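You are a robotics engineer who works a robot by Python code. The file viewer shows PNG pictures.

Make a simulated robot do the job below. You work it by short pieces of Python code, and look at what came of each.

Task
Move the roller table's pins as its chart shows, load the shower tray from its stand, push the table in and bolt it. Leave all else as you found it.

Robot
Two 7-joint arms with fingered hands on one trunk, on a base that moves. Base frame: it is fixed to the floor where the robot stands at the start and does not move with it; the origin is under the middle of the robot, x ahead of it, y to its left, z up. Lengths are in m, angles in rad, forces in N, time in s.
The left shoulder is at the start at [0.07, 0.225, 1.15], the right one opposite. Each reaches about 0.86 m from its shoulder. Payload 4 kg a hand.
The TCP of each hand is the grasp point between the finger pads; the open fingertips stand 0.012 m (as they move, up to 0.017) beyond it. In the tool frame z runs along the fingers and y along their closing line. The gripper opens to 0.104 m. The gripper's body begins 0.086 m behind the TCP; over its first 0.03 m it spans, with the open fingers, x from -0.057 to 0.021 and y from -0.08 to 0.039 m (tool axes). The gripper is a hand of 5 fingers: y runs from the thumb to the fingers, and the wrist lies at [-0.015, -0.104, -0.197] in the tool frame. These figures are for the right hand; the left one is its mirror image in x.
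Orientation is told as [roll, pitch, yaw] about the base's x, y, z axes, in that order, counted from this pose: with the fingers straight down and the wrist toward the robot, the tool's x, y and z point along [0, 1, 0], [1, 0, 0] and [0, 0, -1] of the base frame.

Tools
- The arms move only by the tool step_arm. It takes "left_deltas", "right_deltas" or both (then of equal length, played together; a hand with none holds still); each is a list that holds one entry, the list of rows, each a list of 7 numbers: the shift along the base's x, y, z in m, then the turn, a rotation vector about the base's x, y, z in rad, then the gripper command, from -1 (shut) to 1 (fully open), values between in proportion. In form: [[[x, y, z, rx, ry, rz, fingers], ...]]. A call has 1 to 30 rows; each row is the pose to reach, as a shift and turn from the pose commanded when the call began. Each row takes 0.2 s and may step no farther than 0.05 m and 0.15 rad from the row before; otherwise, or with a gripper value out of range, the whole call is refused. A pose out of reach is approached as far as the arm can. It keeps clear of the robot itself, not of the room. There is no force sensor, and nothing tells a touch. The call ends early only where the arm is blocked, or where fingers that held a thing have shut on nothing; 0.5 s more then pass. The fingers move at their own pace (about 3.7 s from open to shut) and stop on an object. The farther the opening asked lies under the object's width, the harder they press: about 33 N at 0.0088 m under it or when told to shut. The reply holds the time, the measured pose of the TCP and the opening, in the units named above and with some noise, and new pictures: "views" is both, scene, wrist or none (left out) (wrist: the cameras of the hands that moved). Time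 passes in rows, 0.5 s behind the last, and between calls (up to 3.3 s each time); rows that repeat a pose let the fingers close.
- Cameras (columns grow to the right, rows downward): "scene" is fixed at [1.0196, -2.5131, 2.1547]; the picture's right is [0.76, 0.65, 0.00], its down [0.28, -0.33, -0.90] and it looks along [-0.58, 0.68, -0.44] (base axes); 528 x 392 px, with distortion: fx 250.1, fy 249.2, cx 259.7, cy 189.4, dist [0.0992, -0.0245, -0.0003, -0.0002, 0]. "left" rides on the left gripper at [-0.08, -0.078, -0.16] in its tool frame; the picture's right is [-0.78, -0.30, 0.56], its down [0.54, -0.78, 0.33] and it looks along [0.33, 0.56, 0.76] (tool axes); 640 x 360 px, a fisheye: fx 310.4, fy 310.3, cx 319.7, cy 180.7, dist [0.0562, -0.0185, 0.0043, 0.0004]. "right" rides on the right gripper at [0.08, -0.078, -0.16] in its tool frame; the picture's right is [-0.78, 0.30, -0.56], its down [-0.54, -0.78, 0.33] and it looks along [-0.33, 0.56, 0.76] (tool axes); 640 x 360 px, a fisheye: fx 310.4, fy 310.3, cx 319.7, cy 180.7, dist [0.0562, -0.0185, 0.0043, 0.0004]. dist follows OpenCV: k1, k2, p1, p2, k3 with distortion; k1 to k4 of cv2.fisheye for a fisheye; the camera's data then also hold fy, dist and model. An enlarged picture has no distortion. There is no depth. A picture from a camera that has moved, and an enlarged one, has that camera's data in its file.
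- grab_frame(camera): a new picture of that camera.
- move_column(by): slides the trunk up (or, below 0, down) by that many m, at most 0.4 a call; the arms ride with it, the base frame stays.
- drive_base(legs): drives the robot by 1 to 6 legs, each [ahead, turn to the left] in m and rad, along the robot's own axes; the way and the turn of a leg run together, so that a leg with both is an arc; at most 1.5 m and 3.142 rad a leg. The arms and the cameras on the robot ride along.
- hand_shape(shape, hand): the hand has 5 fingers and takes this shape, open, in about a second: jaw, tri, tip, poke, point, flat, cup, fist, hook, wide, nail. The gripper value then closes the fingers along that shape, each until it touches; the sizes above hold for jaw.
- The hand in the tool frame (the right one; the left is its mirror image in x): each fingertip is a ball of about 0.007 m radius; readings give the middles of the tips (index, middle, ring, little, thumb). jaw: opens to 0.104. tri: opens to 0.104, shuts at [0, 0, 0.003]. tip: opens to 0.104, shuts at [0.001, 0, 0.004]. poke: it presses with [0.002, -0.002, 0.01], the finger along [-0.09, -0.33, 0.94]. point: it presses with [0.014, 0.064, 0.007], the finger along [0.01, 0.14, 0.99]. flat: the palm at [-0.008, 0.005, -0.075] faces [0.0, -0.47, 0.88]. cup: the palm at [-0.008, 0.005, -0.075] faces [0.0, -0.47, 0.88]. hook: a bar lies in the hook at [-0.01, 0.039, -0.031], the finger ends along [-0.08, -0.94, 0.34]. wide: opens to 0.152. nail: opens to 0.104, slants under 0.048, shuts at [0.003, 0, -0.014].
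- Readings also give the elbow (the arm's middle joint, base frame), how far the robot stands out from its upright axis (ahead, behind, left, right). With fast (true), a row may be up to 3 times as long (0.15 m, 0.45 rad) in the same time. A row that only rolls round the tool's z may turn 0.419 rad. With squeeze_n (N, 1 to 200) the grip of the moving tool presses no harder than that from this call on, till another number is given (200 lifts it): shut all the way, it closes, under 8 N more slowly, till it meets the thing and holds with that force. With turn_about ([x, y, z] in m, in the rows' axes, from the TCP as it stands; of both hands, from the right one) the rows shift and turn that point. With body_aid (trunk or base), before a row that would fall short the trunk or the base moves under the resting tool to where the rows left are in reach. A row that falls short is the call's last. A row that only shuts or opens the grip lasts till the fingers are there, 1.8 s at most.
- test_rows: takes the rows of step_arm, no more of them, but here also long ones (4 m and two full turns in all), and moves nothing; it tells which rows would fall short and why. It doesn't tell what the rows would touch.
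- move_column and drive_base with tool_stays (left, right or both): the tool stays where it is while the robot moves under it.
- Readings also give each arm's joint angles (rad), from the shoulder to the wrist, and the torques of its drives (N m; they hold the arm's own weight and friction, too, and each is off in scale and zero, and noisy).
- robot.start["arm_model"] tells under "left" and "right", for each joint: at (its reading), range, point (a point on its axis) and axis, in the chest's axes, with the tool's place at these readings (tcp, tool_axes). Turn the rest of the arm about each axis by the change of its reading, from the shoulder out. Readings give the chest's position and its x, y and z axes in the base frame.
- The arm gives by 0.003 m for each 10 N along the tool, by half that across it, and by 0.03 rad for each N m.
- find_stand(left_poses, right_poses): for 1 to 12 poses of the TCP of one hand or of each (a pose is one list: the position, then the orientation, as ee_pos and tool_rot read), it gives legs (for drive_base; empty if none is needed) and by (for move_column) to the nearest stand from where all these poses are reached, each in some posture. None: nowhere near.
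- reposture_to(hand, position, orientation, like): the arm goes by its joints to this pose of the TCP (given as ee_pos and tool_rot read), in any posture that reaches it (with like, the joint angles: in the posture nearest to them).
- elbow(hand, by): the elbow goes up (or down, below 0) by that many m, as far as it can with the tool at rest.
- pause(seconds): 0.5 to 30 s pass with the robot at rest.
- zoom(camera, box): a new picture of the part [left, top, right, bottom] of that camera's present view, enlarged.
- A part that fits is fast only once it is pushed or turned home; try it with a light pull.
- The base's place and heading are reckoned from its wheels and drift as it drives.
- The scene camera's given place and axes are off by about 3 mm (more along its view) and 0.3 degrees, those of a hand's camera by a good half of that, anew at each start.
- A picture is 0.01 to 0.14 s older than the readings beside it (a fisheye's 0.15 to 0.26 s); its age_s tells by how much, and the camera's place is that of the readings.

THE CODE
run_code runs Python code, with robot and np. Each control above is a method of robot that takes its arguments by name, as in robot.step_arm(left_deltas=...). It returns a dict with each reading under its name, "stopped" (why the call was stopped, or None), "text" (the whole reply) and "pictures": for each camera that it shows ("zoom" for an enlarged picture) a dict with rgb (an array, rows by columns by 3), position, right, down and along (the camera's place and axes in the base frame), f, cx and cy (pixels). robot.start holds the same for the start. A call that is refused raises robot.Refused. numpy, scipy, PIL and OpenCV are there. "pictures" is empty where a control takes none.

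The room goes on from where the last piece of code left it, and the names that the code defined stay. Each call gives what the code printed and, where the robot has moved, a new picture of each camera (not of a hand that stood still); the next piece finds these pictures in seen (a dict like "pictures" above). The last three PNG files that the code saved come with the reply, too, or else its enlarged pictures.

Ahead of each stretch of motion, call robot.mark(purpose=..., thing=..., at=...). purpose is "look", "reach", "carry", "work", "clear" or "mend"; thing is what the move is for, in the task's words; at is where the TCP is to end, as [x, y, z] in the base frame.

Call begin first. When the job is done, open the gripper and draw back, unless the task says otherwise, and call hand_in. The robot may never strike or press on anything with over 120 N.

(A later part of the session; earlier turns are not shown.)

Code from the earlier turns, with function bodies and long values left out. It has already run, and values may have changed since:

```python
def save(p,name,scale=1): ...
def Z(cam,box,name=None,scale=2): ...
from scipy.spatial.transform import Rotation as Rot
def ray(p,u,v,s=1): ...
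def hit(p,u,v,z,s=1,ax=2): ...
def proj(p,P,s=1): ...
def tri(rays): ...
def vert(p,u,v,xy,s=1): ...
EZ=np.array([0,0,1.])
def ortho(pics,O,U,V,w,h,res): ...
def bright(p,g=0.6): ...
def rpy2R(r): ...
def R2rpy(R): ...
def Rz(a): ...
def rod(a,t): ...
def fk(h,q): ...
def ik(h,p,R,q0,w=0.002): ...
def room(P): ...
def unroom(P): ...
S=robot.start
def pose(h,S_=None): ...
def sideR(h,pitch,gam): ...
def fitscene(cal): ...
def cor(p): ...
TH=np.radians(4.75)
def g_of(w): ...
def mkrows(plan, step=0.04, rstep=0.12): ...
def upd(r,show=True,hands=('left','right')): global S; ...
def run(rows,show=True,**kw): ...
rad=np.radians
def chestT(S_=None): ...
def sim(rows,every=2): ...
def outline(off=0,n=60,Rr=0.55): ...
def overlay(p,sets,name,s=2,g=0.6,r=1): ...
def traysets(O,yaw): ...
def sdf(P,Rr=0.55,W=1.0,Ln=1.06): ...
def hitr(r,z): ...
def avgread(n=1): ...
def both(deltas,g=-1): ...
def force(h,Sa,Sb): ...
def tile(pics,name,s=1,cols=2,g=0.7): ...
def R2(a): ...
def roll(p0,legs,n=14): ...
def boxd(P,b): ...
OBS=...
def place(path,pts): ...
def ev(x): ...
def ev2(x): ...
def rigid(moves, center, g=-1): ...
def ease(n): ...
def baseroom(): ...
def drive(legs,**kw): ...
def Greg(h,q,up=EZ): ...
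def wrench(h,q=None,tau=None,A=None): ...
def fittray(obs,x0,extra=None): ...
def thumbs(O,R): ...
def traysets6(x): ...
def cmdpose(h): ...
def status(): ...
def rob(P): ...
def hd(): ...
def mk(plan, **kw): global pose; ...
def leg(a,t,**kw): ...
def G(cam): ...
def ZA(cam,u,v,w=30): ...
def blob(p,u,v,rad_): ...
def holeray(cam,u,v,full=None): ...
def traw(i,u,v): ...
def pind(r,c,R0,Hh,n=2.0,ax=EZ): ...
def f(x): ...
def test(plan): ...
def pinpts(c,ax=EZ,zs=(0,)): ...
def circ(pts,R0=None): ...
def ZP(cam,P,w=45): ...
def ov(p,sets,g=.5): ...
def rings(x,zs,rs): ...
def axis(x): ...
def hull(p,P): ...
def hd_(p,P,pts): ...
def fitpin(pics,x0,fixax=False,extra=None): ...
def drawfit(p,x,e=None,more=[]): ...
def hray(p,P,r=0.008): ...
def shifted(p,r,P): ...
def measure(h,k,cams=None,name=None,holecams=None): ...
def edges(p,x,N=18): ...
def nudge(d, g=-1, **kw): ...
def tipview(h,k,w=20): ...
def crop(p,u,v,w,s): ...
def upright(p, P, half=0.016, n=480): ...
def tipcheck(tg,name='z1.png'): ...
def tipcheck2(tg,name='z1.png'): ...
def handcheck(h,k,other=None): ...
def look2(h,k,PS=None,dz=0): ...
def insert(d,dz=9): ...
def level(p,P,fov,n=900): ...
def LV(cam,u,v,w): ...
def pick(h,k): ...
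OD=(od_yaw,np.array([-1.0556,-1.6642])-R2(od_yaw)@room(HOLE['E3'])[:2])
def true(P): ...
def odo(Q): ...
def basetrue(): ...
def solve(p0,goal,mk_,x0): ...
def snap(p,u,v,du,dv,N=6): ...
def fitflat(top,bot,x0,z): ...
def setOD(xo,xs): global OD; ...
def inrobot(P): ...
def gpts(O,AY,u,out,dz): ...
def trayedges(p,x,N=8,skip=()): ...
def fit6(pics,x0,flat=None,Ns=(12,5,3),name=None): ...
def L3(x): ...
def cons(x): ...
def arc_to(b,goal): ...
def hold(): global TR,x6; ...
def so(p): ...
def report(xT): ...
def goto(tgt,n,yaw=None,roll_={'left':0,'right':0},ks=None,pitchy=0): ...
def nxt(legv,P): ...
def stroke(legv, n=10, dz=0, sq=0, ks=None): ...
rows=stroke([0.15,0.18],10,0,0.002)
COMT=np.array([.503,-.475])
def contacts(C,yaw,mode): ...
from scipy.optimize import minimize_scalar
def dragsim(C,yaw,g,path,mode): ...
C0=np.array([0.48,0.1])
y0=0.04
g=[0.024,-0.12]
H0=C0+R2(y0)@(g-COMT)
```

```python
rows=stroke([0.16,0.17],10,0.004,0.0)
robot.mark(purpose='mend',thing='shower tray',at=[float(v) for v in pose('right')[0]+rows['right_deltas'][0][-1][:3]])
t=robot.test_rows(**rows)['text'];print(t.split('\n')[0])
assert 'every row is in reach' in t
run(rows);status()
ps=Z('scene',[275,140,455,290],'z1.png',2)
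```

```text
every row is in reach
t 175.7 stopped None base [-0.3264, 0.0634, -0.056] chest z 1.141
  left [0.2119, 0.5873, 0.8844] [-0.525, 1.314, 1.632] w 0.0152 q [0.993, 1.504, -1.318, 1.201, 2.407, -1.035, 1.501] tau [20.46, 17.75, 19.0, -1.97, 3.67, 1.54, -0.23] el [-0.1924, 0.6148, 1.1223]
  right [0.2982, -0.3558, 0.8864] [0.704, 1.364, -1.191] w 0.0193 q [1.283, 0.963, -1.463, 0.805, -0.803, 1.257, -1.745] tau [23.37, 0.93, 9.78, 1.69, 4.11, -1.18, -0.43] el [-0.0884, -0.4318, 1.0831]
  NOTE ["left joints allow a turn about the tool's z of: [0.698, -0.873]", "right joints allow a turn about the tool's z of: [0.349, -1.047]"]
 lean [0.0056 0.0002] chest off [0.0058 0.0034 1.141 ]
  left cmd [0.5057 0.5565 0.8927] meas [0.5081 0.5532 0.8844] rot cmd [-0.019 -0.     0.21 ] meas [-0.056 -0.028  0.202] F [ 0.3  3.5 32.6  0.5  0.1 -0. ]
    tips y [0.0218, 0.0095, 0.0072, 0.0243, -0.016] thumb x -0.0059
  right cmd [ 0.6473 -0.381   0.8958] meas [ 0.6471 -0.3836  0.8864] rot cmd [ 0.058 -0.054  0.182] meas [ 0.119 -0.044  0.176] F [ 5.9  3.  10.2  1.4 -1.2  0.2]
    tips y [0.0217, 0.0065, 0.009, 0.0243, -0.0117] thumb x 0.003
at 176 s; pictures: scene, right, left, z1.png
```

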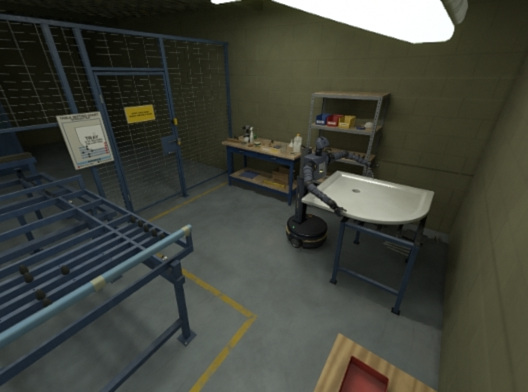

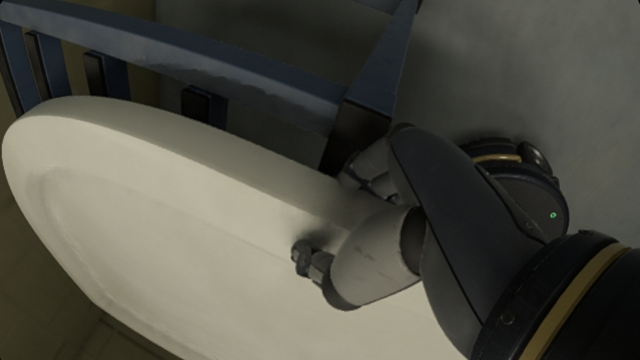

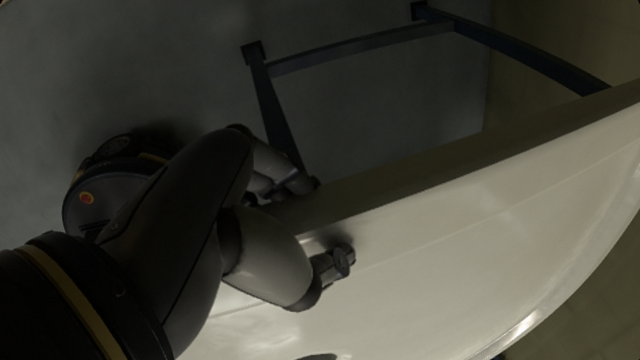

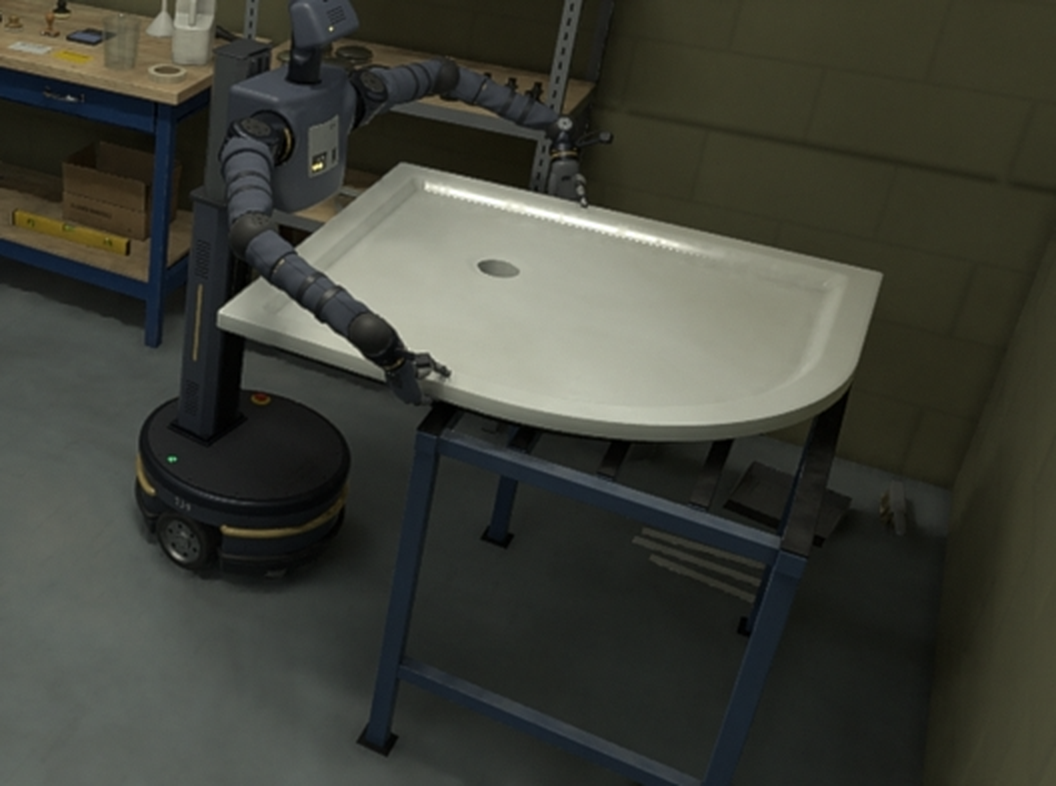

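```python
def trayscene(ps,sq,nr,fl,name='z1.png',flat=0.892):
    q=cor(ps);P=np.array([hit(q,u/2,v/2,flat) for u,v in (sq,nr,fl)])
    print('corners',[room(a).round(3).tolist() for a in P],np.linalg.norm(P[1]-P[0]),np.linalg.norm(P[2]-P[0]))
    d=P[2]-P[0];x=fit6([q],np.r_[P[0],0,0,np.arctan2(d[1],d[0])],flat,(6,3),name)
    print('COM true',room(x[:3]+Rz(x[5])@np.r_[COMT,0]),'yaw',np.degrees(x[5]-TH));return x
xs=trayscene(ps,(401,163),(218,314),(882,272))
C=room(xs[:3]+Rz(xs[5])@np.r_[COMT,0]);yw=xs[5]-TH
for h in('left','right'): print(h,Rz(-yw)@(true(pose(h)[0])-room(xs[:3])))
print(OBS)
def contacts(C,yaw,mode,H=None,fz=0):
    P=[]
    for X,(y0,y1) in zip((0.27,0.42,0.57,0.72,0.87),((-.46,.44),(-.41,.39),(-.41,.39),(-.41,.39),(-.46,.44))):
        q=np.c_[np.full(91,X),np.linspace(y0,y1,91)];t=(q-C)@R2(yaw)+COMT
        m=np.array([sdf(np.r_[a,0])<-0.11 for a in t]);q=q[m]
        if len(q)>1: P+=list(q[[0,-1]] if mode=='ends' else q[::5])
    P=np.array(P);r=P-C;act=np.ones(len(P),bool);rhs=np.r_[1-fz,-fz*(H-C)]
    for _ in range(20):
        A_=np.c_[np.ones(len(P)),r];c=np.linalg.solve(A_[act].T@A_[act]+1e-9*np.eye(3),rhs);n=A_@c
        if ((n>0)==act).all(): break
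        act=n>0
    return P,np.maximum(n,0)
def dragsim(C,yaw,g,path,mode,fz=0):
    C=np.array(C,float);g=np.array(g)-COMT;H=C+R2(yaw)@g;out=[]
    for H2 in path:
        v=H2-H;P,n=contacts(C,yaw,mode,H,fz);r=P-H;J=np.c_[-r[:,1],r[:,0]];s=np.linalg.norm(v)
        w=minimize_scalar(lambda w:(n*np.linalg.norm(v/s+w*J,axis=1)).sum(),bounds=(-5,5),method='bounded').x
        V=v/s+w*J;F=(n[:,None]*V/(np.linalg.norm(V,axis=1)[:,None]+1e-3)).sum(0)
        yaw+=w*s;H=H2;C=H-R2(yaw)@g;out.append(np.r_[H,C,np.degrees(yaw),R2(-yaw)@F])
    return np.array(out)
g=[0.14,-0.024];H0=C[:2]+R2(yw)@(g-COMT)
for mode in('ends','uni'):
  for fz in (0,0.25):
    ic=C[:2]+R2(yw)@[0.28,-0.12]
    path=[ic+R2(a)@(H0-ic) for a in np.linspace(0,1.1,21)[1:]]
    print(mode,fz,H0);print(dragsim(C[:2],yw,g,path,mode,fz)[[0,6,13,19]].round(2))
```

```text
corners [[-0.16, 0.55, 0.892], [-0.173, -0.443, 0.892], [0.891, 0.545, 0.892]] 0.9939410200004828 1.0514868402528952
tray [-0.2135  0.5445  0.892   0.      0.      0.0691] [83] med 0.01
COM true [0.3287 0.0784 0.892 ] yaw -0.7918199965483734
left [ 0.4561 -0.0155 -0.0076]
right [ 0.4513 -0.9626 -0.0056]
{'wall': (1.22, 3, -5, 5), 'shelf': (-0.8, 0.12, 0.89, 2), 'side': (0.58, 1.3, -3, -1.5), 'table': (-2.5, -0.5, -3, -1.52), 'bench': (-2.45, -0.9, 0.72, 2)}
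ends 0 [-0.028   0.5344]
[[-0.06  0.5   0.32  0.06  2.28 -0.17 -0.62]
 [-0.2   0.25  0.3  -0.04 20.82 -0.26 -0.58]
 [-0.25 -0.07  0.32 -0.15 43.01 -0.24 -0.55]
 [-0.2  -0.35  0.37 -0.23 62.59 -0.2  -0.55]]
ends 0.25 [-0.028   0.5344]
[[-0.06  0.5   0.32  0.06  1.96 -0.   -0.41]
 [-0.2   0.25  0.29 -0.06 18.47  0.04 -0.47]
 [-0.25 -0.07  0.31 -0.2  37.97  0.14 -0.51]
 [-0.2  -0.35  0.38 -0.31 55.01  0.18 -0.5 ]]
uni 0 [-0.028   0.5344]
[[-0.06  0.5   0.33  0.07  3.38  0.01 -0.55]
 [-0.2   0.25  0.33  0.03 28.4  -0.21 -0.33]
 [-0.25 -0.07  0.32 -0.02 56.65 -0.35 -0.19]
 [-0.2  -0.35  0.3  -0.06 80.95 -0.42 -0.03]]
uni 0.25 [-0.028   0.5344]
[[-0.06  0.5   0.32  0.06  2.36  0.1  -0.41]
 [-0.2   0.25  0.3  -0.04 21.16  0.06 -0.39]
 [-0.25 -0.07  0.32 -0.15 43.02  0.11 -0.41]
 [-0.2  -0.35  0.37 -0.24 61.89  0.12 -0.42]]
at 176 s; pictures: z1.png
```

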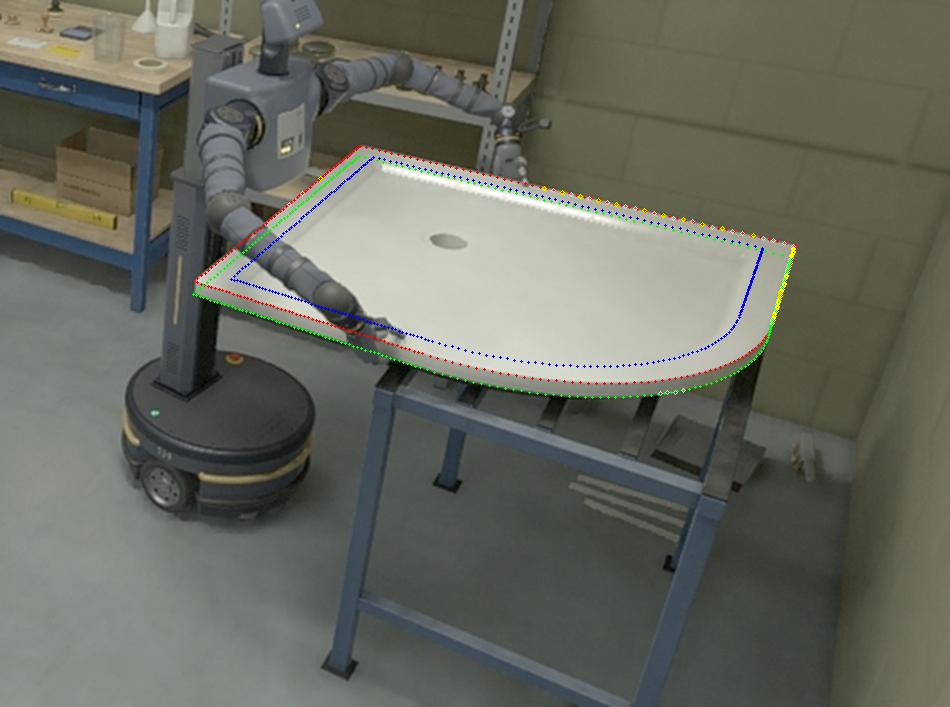

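```python
robot.mark(purpose='mend',thing='shower tray',at=[float(v) for v in pose('right')[0]])
r=leg(0.17,0.17,tool_stays='both');status();print(basetrue())
def traymove(Cn,dyaw,Cc,n=10,dz=0):
    # rigid move of the held tray: COM from Cc to Cn (true frame), turned by dyaw
    a=odo(np.r_[Cc[:2],0.89]);b=odo(np.r_[Cn[:2],0.89+dz])
    return rigid([((b-a)*k,np.array([0,0,dyaw*k])) for k in ease(n)],a)
for Cn,dy in (((0.43,0.17),19),((0.44,0.17),19),((0.43,0.17),22),((0.43,0.19),24),((0.42,0.17),24)):
    rows=traymove(Cn,rad(dy),C);print(Cn,dy,robot.test_rows(**rows)['text'].split('\n')[0][:150])
C1=np.array([0.43,0.17]);y1=rad(19);H0=C1+R2(y1)@(g-COMT)
for mode in('ends','uni'):
  for fz in (0,0.3):
    ic=C1+R2(y1)@[0.24,-0.22]
    path=[ic+R2(a)@(H0-ic) for a in np.linspace(0,0.8,21)[1:]]
    print(mode,fz,H0);print(dragsim(C1,y1,g,path,mode,fz)[[0,6,13,19]].round(2))
```

```text
t 180.0 stopped None base [-0.16, 0.074, 0.121] chest z 1.1411
  left [0.2089, 0.5941, 0.884] [-0.55, 1.308, 1.615] w 0.0153 q [0.948, 1.74, -1.41, 1.621, 2.475, -0.909, 1.395] tau [17.36, 14.34, 20.65, 1.62, 5.04, 0.32, -0.32] el [-0.1853, 0.6238, 1.1661]
  right [0.3023, -0.35, 0.8886] [0.748, 1.362, -1.14] w 0.0195 q [1.098, 1.768, -1.587, 1.602, -0.571, 0.972, -1.89] tau [11.53, 18.43, 13.21, -1.13, 4.28, 0.31, -0.45] el [-0.0604, -0.4742, 1.1605]
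 room pose [-0.1533  0.087   0.0381]
  took (0.17, 0.17, 4.3) expected pose [-0.1505  0.0811  0.0311]
 lean [0.0064 0.001 ] chest off [ 0.0076 -0.002   1.1411]
  left cmd [0.4249 0.4697 0.8863] meas [0.429  0.4718 0.884 ] rot cmd [-0.046 -0.031  0.034] meas [-0.052 -0.03   0.032] F [ 1.5 -2.8 39.   0.2  0.  -0. ]
    tips y [0.0214, 0.0095, 0.0072, 0.0243, -0.016] thumb x -0.0059
  right cmd [ 0.4023 -0.4774  0.8893] meas [ 0.4077 -0.4767  0.8886] rot cmd [ 0.107 -0.074  0.015] meas [ 0.115 -0.063  0.008] F [-12.4  -5.1  29.8   0.6  -1.8  -1.4]
    tips y [0.0229, 0.0066, 0.009, 0.0243, -0.0117] thumb x 0.0036
[-0.1379  0.0692  0.0108]
(0.43, 0.17) 19 right hand would fall short: row 10 (row 10: the arm is stretched; short by 0.005 m and 0.0 rad; the last pose is in reach with the trunk moved by -0.
(0.44, 0.17) 19 right hand would fall short: row 9, 10 (row 9: joint 4 at its end (1 is at the shoulder); short by 0.008 m and 0.017 rad; no clear posture reaches the
(0.43, 0.17) 22 right hand would fall short: row 8, 9, 10 (row 8: the arm is stretched; short by 0.009 m and 0.017 rad; no clear posture reaches the last pose from he
(0.43, 0.19) 24 right hand would fall short: row 8, 9, 10 (row 8: the arm is stretched; short by 0.019 m and 0.017 rad; no clear posture reaches the last pose from he
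(0.42, 0.17) 24 right hand would fall short: row 8, 9, 10 (row 8: the arm is stretched; short by 0.021 m and 0.017 rad; no clear posture reaches the last pose from he
ends 0 [-0.0601  0.4782]
[[-0.08  0.45  0.43  0.16 21.58 -0.38 -0.35]
 [-0.15  0.24  0.41  0.1  36.4  -0.44 -0.35]
 [-0.17 -0.01  0.41  0.01 52.87 -0.45 -0.35]
 [-0.14 -0.22  0.42 -0.07 66.56 -0.46 -0.35]]
ends 0.3 [-0.0601  0.4782]
[[-0.08  0.45  0.42  0.16 21.16 -0.01 -0.33]
 [-0.15  0.24  0.4   0.07 34.01 -0.07 -0.31]
 [-0.17 -0.01  0.41 -0.03 48.81 -0.15 -0.23]
 [-0.14 -0.22  0.43 -0.12 61.54 -0.22 -0.14]]
uni 0 [-0.0601  0.4782]
[[-0.08  0.45  0.43  0.16 22.04 -0.22 -0.29]
 [-0.15  0.24  0.42  0.13 40.19 -0.33 -0.17]
 [-0.17 -0.01  0.4   0.09 61.28 -0.42 -0.04]
 [-0.14 -0.22  0.37  0.05 79.46 -0.49  0.08]]
uni 0.3 [-0.0601  0.4782]
[[-0.08  0.45  0.43  0.16 21.35  0.   -0.23]
 [-0.15  0.24  0.41  0.09 35.38 -0.03 -0.21]
 [-0.17 -0.01  0.41 -0.   51.66 -0.05 -0.19]
 [-0.14 -0.22  0.43 -0.08 65.57 -0.06 -0.18]]
at 180 s; pictures: scene, right, left
```

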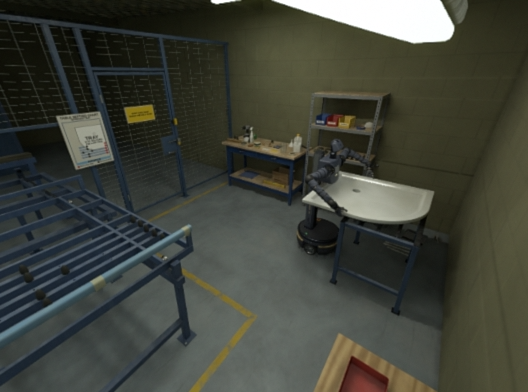

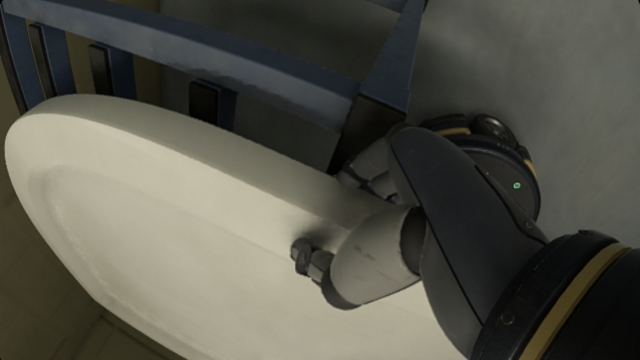

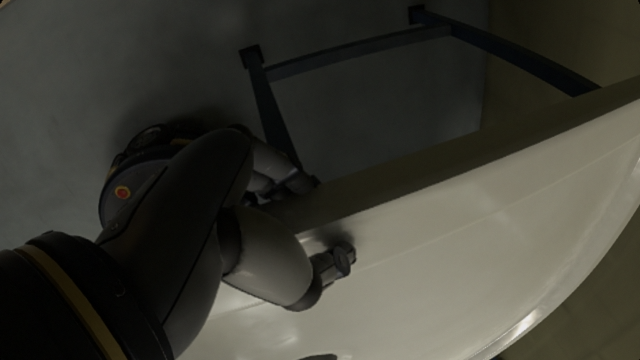

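```python
rows=traymove((0.416,0.175),rad(18),C,11,0.004)
for k in rows:
    l=rows[k][0][-1]
    for dz in (-0.006,-0.013): rows[k][0].append([l[0],l[1],l[2]+dz,*l[3:]])
t=robot.test_rows(**rows)['text'];print(t.split('\n')[0][:200]);assert 'every row is in reach' in t
robot.mark(purpose='mend',thing='shower tray',at=[float(v) for v in pose('right')[0]+rows['right_deltas'][0][-1][:3]])
run(rows);status()
ps=Z('scene',[275,140,455,290],'z1.png',2)
C1=np.array([0.416,0.175]);y1=rad(17);H0=C1+R2(y1)@(g-COMT);ic=C1+R2(y1)@[0.24,-0.22]
for lg in ([-0.42,0],[-0.42,-0.25],[-0.42,-0.45],[-0.38,-0.3],[-0.46,-0.3]):
    B=roll(basetrue(),[lg],1)[-1];q=np.array(S['left_joint angles']);print(lg,B)
    for a in np.linspace(0,0.78,5):
        H=ic+R2(a)@(H0-ic);P=np.r_[R2(-B[2])@(H-B[:2]),0.89-1.141];R=Rz(y1+a-B[2])@sideR('left',rad(18),rad(30-20*a/0.78))
        q,e=ik('left',P,R,q);pts=fk('left',q)[2];print('  ',P.round(2),q.round(2),round(e,3),'el',pts[3].round(2),'wr',pts[5].round(2))
```

```text
every row is in reach
t 183.1 stopped None base [-0.16, 0.074, 0.121] chest z 1.142
  left [0.1482, 0.6427, 0.8821] [-0.691, 1.338, 1.795] w 0.0141 q [1.066, 1.936, -1.681, 1.702, 2.669, -0.714, 1.33] tau [2.45, 13.5, 8.27, -2.51, 0.02, 0.6, -0.25] el [-0.2427, 0.6104, 1.1875]
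  right [0.5211, -0.2277, 0.8859] [0.917, 1.388, -0.664] w 0.0165 q [1.278, 0.827, -1.443, 0.564, -0.768, 1.435, -1.939] tau [15.71, -2.3, 3.93, 1.57, 1.65, -2.08, -0.55] el [0.1909, -0.343, 1.0758]
  NOTE ["left joints allow a turn about the tool's z of: [2.967, -1.222]", "right joints allow a turn about the tool's z of: [0.175, -1.047]"]
 lean [ 0.0001 -0.0012] chest off [-0.0002 -0.0044  1.142 ]
  left cmd [0.3708 0.5313 0.8774] meas [0.3746 0.5273 0.8821] rot cmd [-0.073 -0.047  0.343] meas [-0.077 -0.073  0.348] F [-4.9  2.2 12.4  0.9  0.4  0.3]
    tips y [0.0177, 0.0058, 0.0039, 0.0189, -0.0177] thumb x -0.0068
  right cmd [ 0.6423 -0.3765  0.8807] meas [ 0.6397 -0.3817  0.8859] rot cmd [ 0.134 -0.047  0.34 ] meas [ 0.163 -0.06   0.318] F [ 9.5  6.9 -7.5  1.7 -1.2  0.2]
    tips y [0.0186, 0.0044, 0.0046, 0.0212, -0.0136] thumb x 0.0032
[-0.42, 0] [-0.5579  0.0647  0.0108]
   [ 0.5   0.43 -0.25] [ 1.15  1.64 -1.49  1.83  1.9  -0.64  2.26] 0.0 el [0.07 0.56 0.  ] wr [ 0.36  0.52 -0.1 ]
   [ 0.42  0.27 -0.25] [ 2.27  1.91 -2.55  2.4   1.19 -0.86  2.98] 0.032 el [ 0.    0.54 -0.08] wr [ 0.27  0.38 -0.1 ]
   [ 0.38  0.1  -0.25] [ 2.09  1.81 -2.55  2.49  1.28 -0.64  2.98] 0.16 el [ 0.02  0.55 -0.05] wr [ 0.25  0.35 -0.11]
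   [ 0.37 -0.07 -0.25] [ 2.34 -0.04 -2.55  2.3   2.84  0.37  2.98] 0.175 el [0.32 0.2  0.22] wr [ 0.32  0.07 -0.07]
   [ 0.39 -0.25 -0.25] [ 2.   -0.26 -2.53  1.89  2.84  0.48  2.98] 0.228 el [0.36 0.13 0.12] wr [ 0.36 -0.02 -0.16]
[-0.42, -0.25] [-0.5541  0.1169 -0.2392]
   [ 0.39  0.49 -0.25] [ 0.52  2.04 -1.28  2.06  2.62 -0.22  1.73] 0.0 el [0.01 0.53 0.12] wr [ 0.23  0.54 -0.1 ]
   [ 0.35  0.32 -0.25] [-0.11  2.06 -0.81  2.49  2.84  0.38  1.74] 0.037 el [0.1  0.52 0.14] wr [ 0.21  0.39 -0.11]
   [ 0.35  0.14 -0.25] [-0.1   0.13 -0.62  2.49  2.84  1.81  0.19] 0.073 el [ 0.05  0.26 -0.33] wr [ 0.24  0.11 -0.13]
   [ 0.38 -0.03 -0.25] [ 0.   -0.22 -0.98  2.26  2.51  1.92  0.36] 0.0 el [ 0.08  0.14 -0.32] wr [ 0.22 -0.03 -0.09]
   [ 0.45 -0.19 -0.25] [ 0.5  -0.38 -1.16  1.63  2.84  1.87  0.96] 0.026 el [ 0.22  0.09 -0.26] wr [ 0.28 -0.18 -0.11]
[-0.42, -0.45] [-0.5448  0.1577 -0.4392]
   [ 0.29  0.51 -0.25] [ 0.81  2.27 -1.7   2.2   2.76 -0.15  1.52] 0.0 el [-0.07  0.49  0.13] wr [ 0.13  0.53 -0.1 ]
   [ 0.29  0.34 -0.25] [ 0.74  2.06 -1.76  2.49  2.79  0.3   1.52] 0.069 el [-0.03  0.53  0.1 ] wr [ 0.14  0.41 -0.14]
   [ 0.32  0.17 -0.25] [ 0.04  0.32 -0.97  2.49  2.7   1.99  0.69] 0.082 el [ 0.09  0.31 -0.32] wr [ 0.2   0.08 -0.14]
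   [ 0.39  0.   -0.25] [ 0.03 -0.21 -0.95  2.26  2.44  1.99  0.48] 0.0 el [ 0.09  0.14 -0.32] wr [ 0.23 -0.02 -0.09]
   [ 0.48 -0.14 -0.25] [ 0.57 -0.38 -1.05  1.56  2.84  1.94  1.05] 0.011 el [ 0.24  0.09 -0.25] wr [ 0.33 -0.17 -0.1 ]
[-0.38, -0.3] [-0.5128  0.1217 -0.2892]
   [ 0.32  0.49 -0.25] [ 0.74  2.18 -1.57  2.16  2.69 -0.21  1.55] 0.0 el [-0.05  0.51  0.13] wr [ 0.16  0.53 -0.1 ]
   [ 0.3   0.32 -0.25] [ 0.58  2.03 -1.59  2.49  2.73  0.25  1.54] 0.064 el [-0.    0.53  0.11] wr [ 0.15  0.41 -0.14]
   [ 0.3   0.14 -0.25] [ 0.15  0.4  -1.23  2.49  2.71  1.99  0.83] 0.093 el [ 0.12  0.33 -0.31] wr [ 0.17  0.07 -0.16]
   [ 0.34 -0.03 -0.25] [-0.03 -0.19 -1.11  2.3   2.42  1.99  0.46] 0.0 el [ 0.07  0.14 -0.32] wr [ 0.18 -0.03 -0.09]
   [ 0.42 -0.19 -0.25] [ 0.49 -0.38 -1.23  1.67  2.84  1.95  1.05] 0.023 el [ 0.22  0.08 -0.26] wr [ 0.25 -0.18 -0.11]
[-0.46, -0.3] [-0.5917  0.1328 -0.2892]
   [ 0.4   0.5  -0.25] [ 0.43  2.02 -1.2   2.02  2.64 -0.2   1.77] 0.0 el [0.02 0.53 0.12] wr [ 0.24  0.54 -0.1 ]
   [ 0.37  0.33 -0.25] [-0.31  2.16 -0.61  2.49  2.84  0.47  1.92] 0.022 el [0.14 0.51 0.16] wr [ 0.23  0.37 -0.11]
   [ 0.38  0.15 -0.25] [-1.13  2.55  0.13  2.49  2.84  0.99  2.39] 0.099 el [0.33 0.41 0.1 ] wr [ 0.25  0.25 -0.16]
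   [ 0.42 -0.02 -0.25] [-1.13  2.55  0.36  2.49  2.84  0.86  2.48] 0.2 el [0.33 0.4  0.1 ] wr [ 0.27  0.21 -0.14]
   [ 0.5  -0.18 -0.25] [-1.13  2.55  0.6   2.26  2.84  0.47  2.68] 0.317 el [0.33 0.4  0.1 ] wr [ 0.35  0.18 -0.11]
at 183 s; pictures: scene, right, left, z1.png
```

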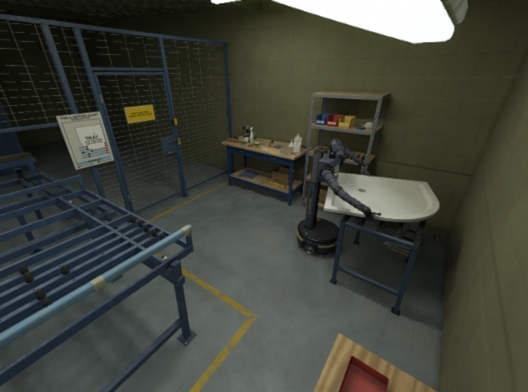

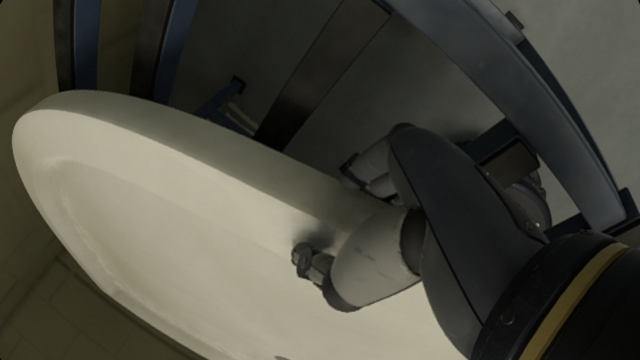

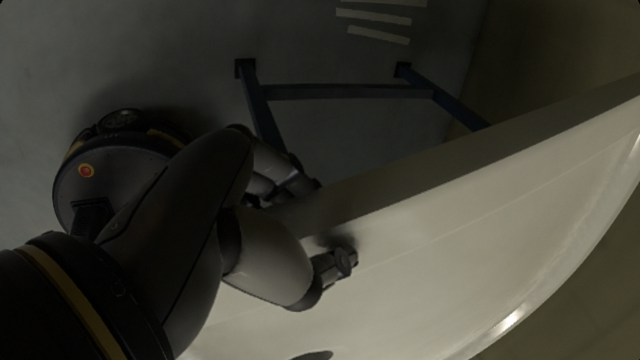

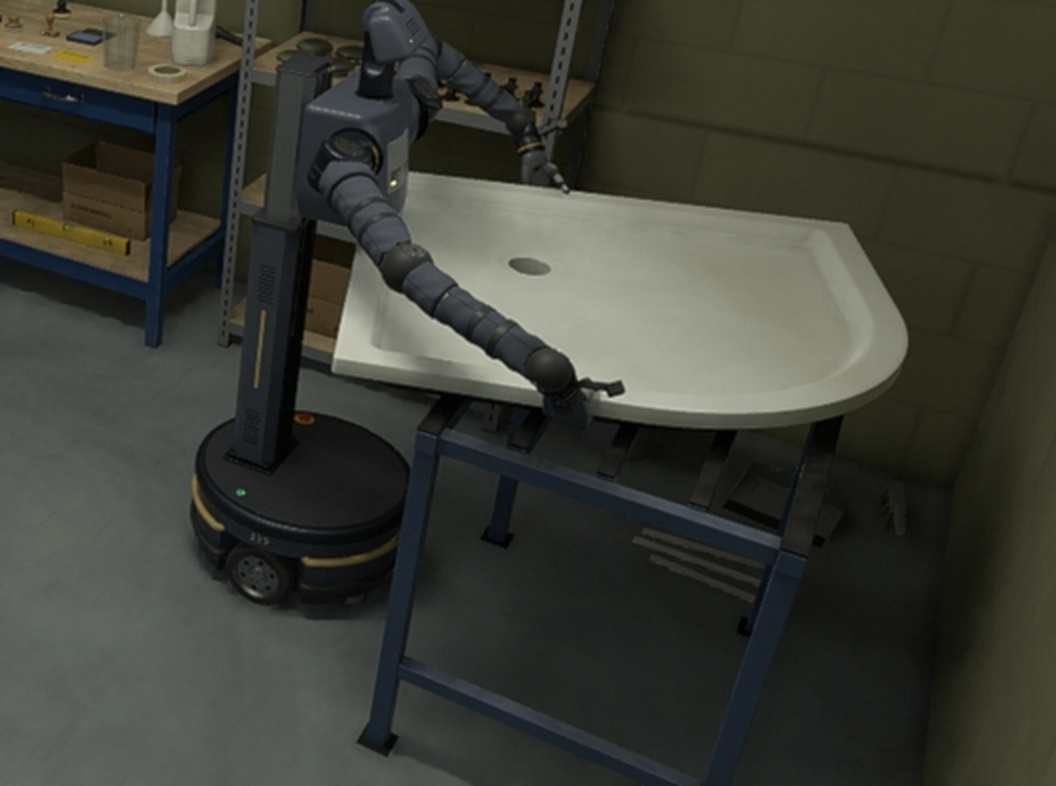

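```python
q=cor(ps);Pn,Pf=[hit(q,u/2,v/2,0.892) for u,v in((332,359),(848,224))]
d=Pf-Pn;ya=np.arctan2(d[1],d[0])-np.arctan2(1,1.06);O_=(Pn+Pf)/2-Rz(ya)@[.53,-.5,0];print(np.linalg.norm(d),np.hypot(1,1.06))
xs=np.r_[O_,0,0,ya];overlay(q,traysets6(xs),'z1.png',2)
C1=room(O_+Rz(ya)@np.r_[COMT,0])[:2];y1=ya-TH;print(C1,np.degrees(y1))
for h in('left','right'): print(h,Rz(-y1)@(true(pose(h)[0])-room(O_)))
def tr(h,ws):
    p,R=pose(h);t=robot.test_rows(**{h+'_deltas':[[[*map(float,rob(w[0])-p),*map(float,Rot.from_matrix(Rz(hd())@w[1]@R.T).as_rotvec()),0.3] for w in ws]]})['text'];return t.split('\n')[0][:110]
def swing(h,B,amax=0.78,g0=25,g1=25,n=6):
    gg=np.array([0.14,-0.024] if h=='left' else [0.024,-0.16]);H0=C1+R2(y1)@(gg-COMT);ic=C1+R2(y1)@[0.2,-0.16];ws=[]
    for a in np.linspace(0,amax,n):
        H=ic+R2(a)@(H0-ic);ws.append((np.r_[R2(-B[2])@(H-B[:2]),0.88],Rz(y1+a-B[2]-(0 if h=='left' else np.pi/2))@sideR(h,rad(18),rad(g0+(g1-g0)*a/amax))))
    return ws
for lg in ([-0.5,-0.5],[-0.56,-0.5],[-0.5,-0.25],[-0.56,-0.25],[-0.5,0],[-0.56,0],[-0.5,0.25],[-0.56,0.25],[-0.5,0.45],[-0.56,0.45]):
    B=roll(basetrue(),[lg],1)[-1];print(lg,B)
    for h in('left','right'):
        ws=swing(h,B,0.78,*((30,18) if h=='left' else (15,28)));print('   ',h,ws[0][0].round(2),ws[-1][0].round(2),tr(h,ws))
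```

```text
1.4550651696711796 1.4572576985557497
[0.4109 0.169 ] 16.844936972537678
left [ 0.4559 -0.0098 -0.0099]
right [ 0.4564 -0.9567 -0.0061]
[-0.5, -0.5] [-0.6186  0.1864 -0.4892]
    left [0.34 0.53 0.88] [ 0.56 -0.06  0.88] left hand would fall short: row 2, 3, 4, 5, 6 (row 2: joint 4 at its end (1 is at the shoulder); short by 0.00
    right [0.36 0.35 0.88] [ 0.69 -0.18  0.88] right hand would fall short: row 1, 2 (row 1: the arm would meet the robot's body; short by 0.099 m and 0.105 
[-0.56, -0.5] [-0.6763  0.2005 -0.4892]
    left [0.4  0.55 0.88] [ 0.61 -0.05  0.88] left hand would fall short: row 3, 4, 5, 6 (row 3: joint 2, 4, 5 at its end (1 is at the shoulder); short by 0
    right [0.41 0.37 0.88] [ 0.75 -0.16  0.88] right hand would fall short: row 1, 2 (row 1: the arm would meet the robot's body; short by 0.098 m and 0.105 
[-0.5, -0.25] [-0.6334  0.126  -0.2392]
    left [0.46 0.49 0.88] [ 0.52 -0.14  0.88] left hand would fall short: row 3, 4, 5, 6 (row 3: joint 2, 4, 5 at its end (1 is at the shoulder); short by 0
    right [0.43 0.32 0.88] [ 0.63 -0.28  0.88] right hand would fall short: row 1, 2 (row 1: the arm would meet the robot's body; short by 0.079 m and 0.14 r
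[-0.56, -0.25] [-0.6928  0.1328 -0.2392]
    left [0.52 0.5  0.88] [ 0.58 -0.13  0.88] left hand would fall short: row 2, 3, 4, 5, 6 (row 2: joint 7 at its end (1 is at the shoulder); short by 0.06
    right [0.49 0.32 0.88] [ 0.68 -0.28  0.88] right hand would fall short: row 1, 2 (row 1: the arm would meet the robot's body; short by 0.079 m and 0.14 r
[-0.5, 0] [-0.6379  0.0638  0.0108]
    left [0.58 0.43 0.88] [ 0.48 -0.2   0.88] left hand would fall short: row 5, 6 (row 5: the arm would meet the robot's body; short by 0.115 m and 0.105 r
    right [0.5  0.26 0.88] [ 0.54 -0.37  0.88] right hand would fall short: row 1, 2 (row 1: the arm would meet the robot's body; short by 0.054 m and 0.122 
[-0.56, 0] [-0.6979  0.0631  0.0108]
    left [0.64 0.43 0.88] [ 0.54 -0.2   0.88] left hand would fall short: row 5, 6 (row 5: the arm would meet the robot's body; short by 0.117 m and 0.105 r
    right [0.56 0.26 0.88] [ 0.6  -0.37  0.88] right hand would fall short: row 1, 2 (row 1: the arm would meet the robot's body; short by 0.058 m and 0.122 
[-0.5, 0.25] [-0.632   0.0017  0.2608]
    left [0.67 0.33 0.88] [ 0.43 -0.25  0.88] left hand would fall short: row 5, 6 (row 5: the arm would meet the robot's body; short by 0.092 m and 0.07 ra
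    right [0.56 0.19 0.88] [ 0.44 -0.43  0.88] right hand would fall short: row 1, 5 (row 1: the arm would meet the robot's body; short by 0.031 m and 0.087 
[-0.56, 0.25] [-0.6913 -0.0064  0.2608]
    left [0.73 0.32 0.88] [ 0.48 -0.26  0.88] left hand would fall short: row 5, 6 (row 5: the arm would meet the robot's body; short by 0.099 m and 0.087 r
    right [0.62 0.18 0.88] [ 0.5  -0.43  0.88] right hand would fall short: row 1, 2 (row 1: the arm can't take that pose from this posture; short by 0.036 m
[-0.5, 0.45] [-0.62   -0.0466  0.4608]
    left [0.74 0.24 0.88] [ 0.38 -0.28  0.88] left hand would fall short: row 5, 6 (row 5: the arm would meet the robot's body; short by 0.076 m and 0.07 ra
    right [0.6  0.12 0.88] [ 0.36 -0.46  0.88] right hand would fall short: row 1, 4, 5, 6 (row 1: the arm would meet the robot's body; short by 0.012 m and 
[-0.56, 0.45] [-0.6778 -0.0605  0.4608]
    left [0.79 0.23 0.88] [ 0.44 -0.29  0.88] left hand would fall short: row 1, 5, 6 (row 1: the arm is stretched; short by 0.021 m and 0.017 rad; no clear
    right [0.66 0.11 0.88] [ 0.42 -0.47  0.88] right hand would fall short: row 1 (row 1: the arm would meet the robot's body; short by 0.02 m and 0.07 rad;
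at 183 s; pictures: scene, z1.png
```

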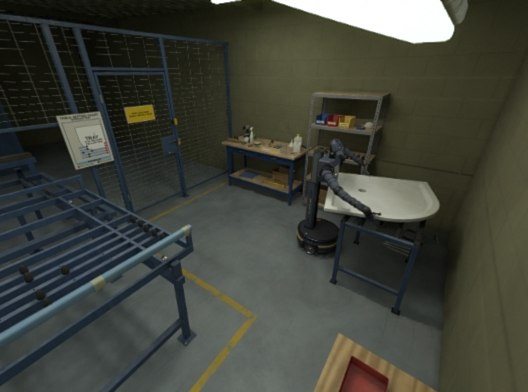

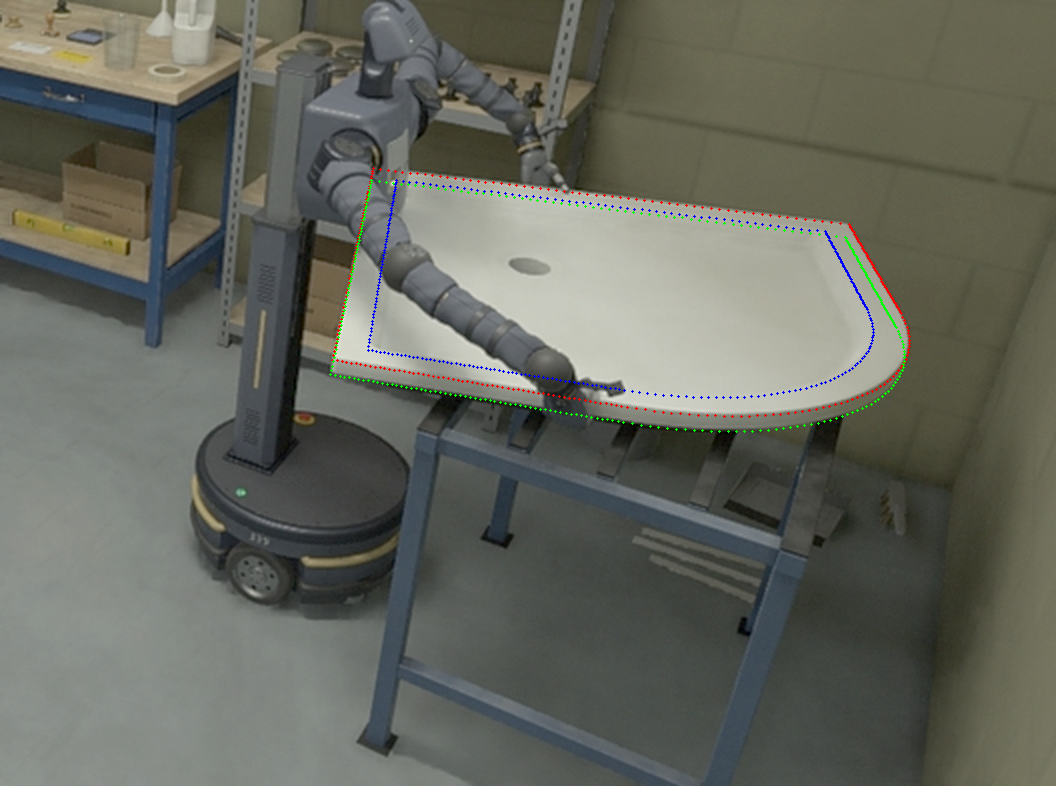

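```python
def swing(h,B,gg,icv,amax=0.78,g0=25,g1=25,n=6,a0=0):
    H0=C1+R2(y1)@(np.array(gg)-COMT);ic=C1+R2(y1)@icv;ws=[]
    for a in np.linspace(a0,amax,n):
        H=ic+R2(a)@(H0-ic);ws.append((np.r_[R2(-B[2])@(H-B[:2]),0.88],Rz(y1+a-B[2]-(0 if h=='left' else np.pi/2))@sideR(h,rad(18),rad(g0+(g1-g0)*a/amax))))
    return ws
for v in (-0.3,-0.36,-0.42):
  for lg in ([-0.42,0],[-0.47,0],[-0.42,0.15],[-0.47,0.15],[-0.47,0.3]):
    B=roll(basetrue(),[lg],1)[-1]
    ws=swing('right',B,[0.024,v],[0.2,-0.16],0.8,20,30);print(v,lg,ws[0][0].round(2),ws[-1][0].round(2),tr('right',ws))
for v in (-0.3,-0.4):
 g=np.array([0.024,v]);H0=C1+R2(y1)@(g-COMT)
 for mode in('ends','uni'):
  for fz in (0,0.3):
    ic=C1+R2(y1)@[0.2,-0.16]
    path=[ic+R2(a)@(H0-ic) for a in np.linspace(0,0.8,21)[1:]]
    print(v,mode,fz,dragsim(C1,y1,g,path,mode,fz)[[0,19]].round(2).tolist())
```

```text
-0.3 [-0.42, 0] [0.46 0.13 0.88] [ 0.59 -0.45  0.88] every row is in reach
-0.3 [-0.47, 0] [0.51 0.13 0.88] [ 0.64 -0.45  0.88] every row is in reach
-0.3 [-0.42, 0.15] [0.48 0.09 0.88] [ 0.52 -0.5   0.88] every row is in reach
-0.3 [-0.47, 0.15] [0.53 0.09 0.88] [ 0.57 -0.5   0.88] every row is in reach
-0.3 [-0.47, 0.3] [0.54 0.04 0.88] [ 0.5  -0.55  0.88] every row is in reach
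-0.36 [-0.42, 0] [0.48 0.07 0.88] [ 0.65 -0.47  0.88] every row is in reach
-0.36 [-0.47, 0] [0.53 0.07 0.88] [ 0.7  -0.47  0.88] every row is in reach
-0.36 [-0.42, 0.15] [0.49 0.03 0.88] [ 0.57 -0.53  0.88] every row is in reach
-0.36 [-0.47, 0.15] [0.54 0.03 0.88] [ 0.62 -0.54  0.88] every row is in reach
-0.36 [-0.47, 0.3] [ 0.54 -0.02  0.88] [ 0.54 -0.59  0.88] every row is in reach
-0.42 [-0.42, 0] [0.49 0.01 0.88] [ 0.7  -0.5   0.88] every row is in reach
-0.42 [-0.47, 0] [0.54 0.01 0.88] [ 0.75 -0.5   0.88] every row is in reach
-0.42 [-0.42, 0.15] [ 0.49 -0.03  0.88] [ 0.62 -0.57  0.88] every row is in reach
-0.42 [-0.47, 0.15] [ 0.54 -0.03  0.88] [ 0.67 -0.57  0.88] every row is in reach
-0.42 [-0.47, 0.3] [ 0.54 -0.08  0.88] [ 0.58 -0.63  0.88] every row is in reach
-0.3 ends 0 [[-0.1, 0.17, 0.41, 0.16, 19.09, -0.39, -0.43], [0.04, -0.38, 0.44, -0.06, 57.84, -0.39, -0.49]]
-0.3 ends 0.3 [[-0.1, 0.17, 0.41, 0.16, 18.85, -0.17, -0.21], [0.04, -0.38, 0.46, -0.08, 55.16, -0.12, -0.26]]
-0.3 uni 0 [[-0.1, 0.17, 0.41, 0.16, 19.68, -0.36, -0.25], [0.04, -0.38, 0.36, 0.02, 71.83, -0.6, -0.14]]
-0.3 uni 0.3 [[-0.1, 0.17, 0.41, 0.16, 19.0, -0.23, -0.07], [0.04, -0.38, 0.43, -0.05, 59.44, -0.15, -0.15]]
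-0.4 ends 0 [[-0.07, 0.07, 0.41, 0.16, 18.99, -0.4, -0.48], [0.13, -0.42, 0.46, -0.07, 55.83, -0.32, -0.55]]
-0.4 ends 0.3 [[-0.07, 0.07, 0.41, 0.16, 18.81, -0.24, -0.21], [0.13, -0.42, 0.47, -0.08, 54.03, -0.16, -0.27]]
-0.4 uni 0 [[-0.07, 0.07, 0.41, 0.16, 19.58, -0.43, -0.28], [0.13, -0.42, 0.37, 0.0, 69.63, -0.6, -0.26]]
-0.4 uni 0.3 [[-0.07, 0.07, 0.41, 0.16, 18.97, -0.34, -0.08], [0.13, -0.42, 0.44, -0.05, 58.78, -0.2, -0.16]]
at 183 s; pictures: scene
```

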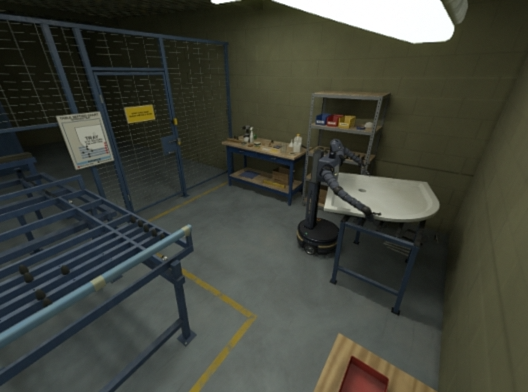

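```python
B=roll(basetrue(),[[-0.43,0]],1)[-1]
gS=[0.024,-0.29]
ws=swing('right',B,gS,[0.2,-0.16],0.9,20,30,8);print(ws[0][0],ws[-1][0],tr('right',ws))
yo=ya-OD[0];vL=Rz(yo)@[0,1,0];uL=Rz(yo)@[1,0,0]
pl,Rl=pose('left');pr,Rr_=pose('right');go=g_of(0.08)
preR=rob(ws[0][0])-uL*0.04;preR[2]=0.987;RpreR=Rz(yo-np.pi/2)@sideR('right',rad(42),rad(20))
preL=rob([0.47,0.545,0.99]);RpreL=Rz(hd())@sideR('left',rad(42),rad(25))
RmL=Rz(yo)@sideR('left',rad(28),rad(25));RmR=Rz(yo-0.1)@sideR('right',rad(24),rad(25))
plan={'left':[(pl,Rl,go),(pl+vL*0.045+EZ*0.008,RmL,go,4),(pl+vL*0.035+uL*0.03+EZ*0.1,Rz(yo-0.08)@sideR('left',rad(40),rad(25)),go,4),(preL,RpreL,go)],
      'right':[(pr,Rr_,go),(pr-vL*0.08-uL*0.04+EZ*0.008,RmR,go,4),(pr-vL*0.06-uL*0.08+EZ*0.105,Rz(yo-0.2)@sideR('right',rad(40),rad(25)),go,4),(preR,RpreR,go)]}
rows=mkrows(plan)
print(len(rows['left_deltas'][0]),robot.test_rows(**rows)['text'].split('\n')[0][:300]);sim(rows,3)
```

```text
[0.4682 0.1376 0.88  ] [ 0.6405 -0.5021  0.88  ] every row is in reach
30 every row is in reach
left
0 [ 1.07  1.93 -1.68  1.7   2.67 -0.71  1.33] 0.0 el [-0.19   0.622  1.188] lowtip [0.163 0.611 0.86 ]
3 [ 0.94  1.95 -1.5   1.66  2.43 -0.78  1.46] 0.0 el [-0.186  0.621  1.205] lowtip [0.148 0.652 0.866]
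6 [ 0.83  2.   -1.23  1.7   2.19 -0.88  1.66] 0.0 el [-0.186  0.615  1.228] lowtip [0.157 0.665 0.918]
9 [ 0.76  1.98 -0.99  1.7   2.05 -1.02  1.78] 0.0 el [-0.175  0.616  1.235] lowtip [0.18  0.668 0.965]
12 [ 0.74  1.93 -0.92  1.66  2.02 -1.06  1.78] 0.0 el [-0.162  0.622  1.225] lowtip [0.196 0.668 0.967]
15 [ 0.72  1.87 -0.86  1.62  1.98 -1.11  1.78] 0.0 el [-0.148  0.628  1.213] lowtip [0.211 0.667 0.969]
18 [ 0.71  1.81 -0.8   1.59  1.94 -1.16  1.78] 0.0 el [-0.136  0.632  1.201] lowtip [0.225 0.666 0.97 ]
21 [ 0.71  1.76 -0.75  1.56  1.9  -1.2   1.77] 0.0 el [-0.124  0.636  1.189] lowtip [0.237 0.664 0.971]
24 [ 0.71  1.72 -0.71  1.54  1.86 -1.24  1.76] 0.0 el [-0.115  0.638  1.179] lowtip [0.245 0.662 0.972]
27 [ 0.71  1.69 -0.69  1.53  1.84 -1.27  1.75] 0.0 el [-0.109  0.639  1.172] lowtip [0.251 0.659 0.972]
29 [ 0.71  1.68 -0.68  1.53  1.83 -1.28  1.74] 0.0 el [-0.107  0.639  1.17 ] lowtip [0.252 0.656 0.972]
right
0 [ 1.28  0.82 -1.44  0.55 -0.77  1.44 -1.94] 0.0 el [ 0.163 -0.359  1.075] lowtip [ 0.46  -0.281  0.86 ]
3 [ 1.36  0.95 -1.52  0.64 -0.91  1.37 -1.86] 0.0 el [ 0.138 -0.389  1.099] lowtip [ 0.45  -0.356  0.867]
6 [ 1.54  1.17 -1.58  1.1  -1.18  1.27 -1.52] 0.0 el [ 0.082 -0.431  1.136] lowtip [ 0.428 -0.369  0.923]
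9 [ 1.67  1.33 -1.58  1.47 -1.42  1.31 -1.17] 0.0 el [ 0.033 -0.452  1.151] lowtip [ 0.39 -0.36  0.97]
12 [ 1.69  1.42 -1.58  1.73 -1.54  1.3  -0.79] 0.0 el [ 0.004 -0.461  1.149] lowtip [ 0.358 -0.325  0.971]
15 [ 1.71  1.44 -1.58  1.99 -1.66  1.34 -0.35] 0.0 el [ 0.    -0.462  1.15 ] lowtip [ 0.33  -0.267  0.971]
18 [ 1.72  1.31 -1.58  2.21 -1.75  1.45  0.18] 0.0 el [ 0.039 -0.45   1.156] lowtip [ 0.306 -0.187  0.971]
21 [ 1.73  0.99 -1.58  2.3  -1.77  1.6   0.76] 0.0 el [ 0.129 -0.398  1.172] lowtip [ 0.285 -0.086  0.971]
24 [ 1.73  0.53 -1.58  2.2  -1.7   1.72  1.29] 0.0 el [ 0.221 -0.278  1.189] lowtip [0.268 0.032 0.971]
27 [ 1.73  0.05 -1.57  1.85 -1.63  1.78  1.61] 0.0 el [ 0.251 -0.124  1.194] lowtip [0.254 0.168 0.97 ]
29 [ 1.73 -0.27 -1.57  1.47 -1.61  1.8   1.67] 0.0 el [ 0.229 -0.02   1.19 ] lowtip [0.246 0.267 0.969]
at 183 s; pictures: scene
```

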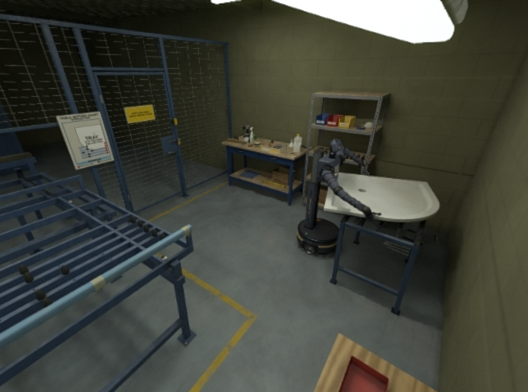

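```python
plan['left'][1]=(pl+vL*0.045,RmL,go,4);plan['right'][1]=(pr-vL*0.08-uL*0.04-EZ*0.003,RmR,go,4)
rows=mkrows(plan);print(len(rows['left_deltas'][0]))
robot.mark(purpose='clear',thing='shower tray',at=[float(v) for v in preR])
r=run(rows)
if not r['stopped']:
    robot.mark(purpose='reach',thing='shower tray',at=[float(v) for v in preR-Rz(hd())@[0.42,0,0]])
    leg(-0.42,0);print(basetrue())
ps=Z('scene',[265,140,445,290],'z1.png',2);save(G('right'),'z2.png',2)
```

```text
30
t 191.7 stopped None base [-0.16, 0.074, 0.121] chest z 1.1421
  left [0.236, 0.6756, 0.9855] [-0.413, 0.804, 1.721] w 0.0805 q [0.642, 1.703, -0.637, 1.557, 1.812, -1.264, 1.761] tau [6.24, 14.3, 7.0, -0.6, -0.06, 0.38, -0.09] el [-0.1624, 0.6278, 1.1758]
  right [0.2528, 0.256, 0.9821] [0.326, 0.8, -2.755] w 0.0787 q [1.745, -0.274, -1.597, 1.44, -1.553, 1.761, 1.646] tau [9.59, 2.86, 3.8, -1.9, -0.32, 0.16, -0.31] el [0.2307, -0.0, 1.1964]
  NOTE ["left joints allow a turn about the tool's z of: [2.094, -0.873]", "right joints allow a turn about the tool's z of: [1.745, -0.175]"]
t 194.1 stopped None base [-0.5714, 0.0175, 0.122] chest z 1.1419
  left [-0.1805, 0.6261, 0.9871] [-0.408, 0.803, 1.724] w 0.0805 q [0.642, 1.7, -0.632, 1.552, 1.808, -1.274, 1.761] tau [6.27, 13.57, 7.3, -0.56, -0.11, 0.34, -0.08] el [-0.5772, 0.5774, 1.1754]
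  right [-0.1625, 0.2066, 0.9827] [0.33, 0.801, -2.751] w 0.0787 q [1.745, -0.274, -1.597, 1.44, -1.553, 1.761, 1.646] tau [9.91, 3.51, 3.72, -2.16, -0.32, 0.23, -0.33] el [-0.1859, -0.0493, 1.1929]
 room pose [-0.568   0.0648  0.0391]
  took (-0.42, 0, 2.4) expected pose [-0.573   0.071   0.0381]
[-0.553   0.0583  0.0118]
at 194 s; pictures: scene, right, left, z1.png, z2.png
```

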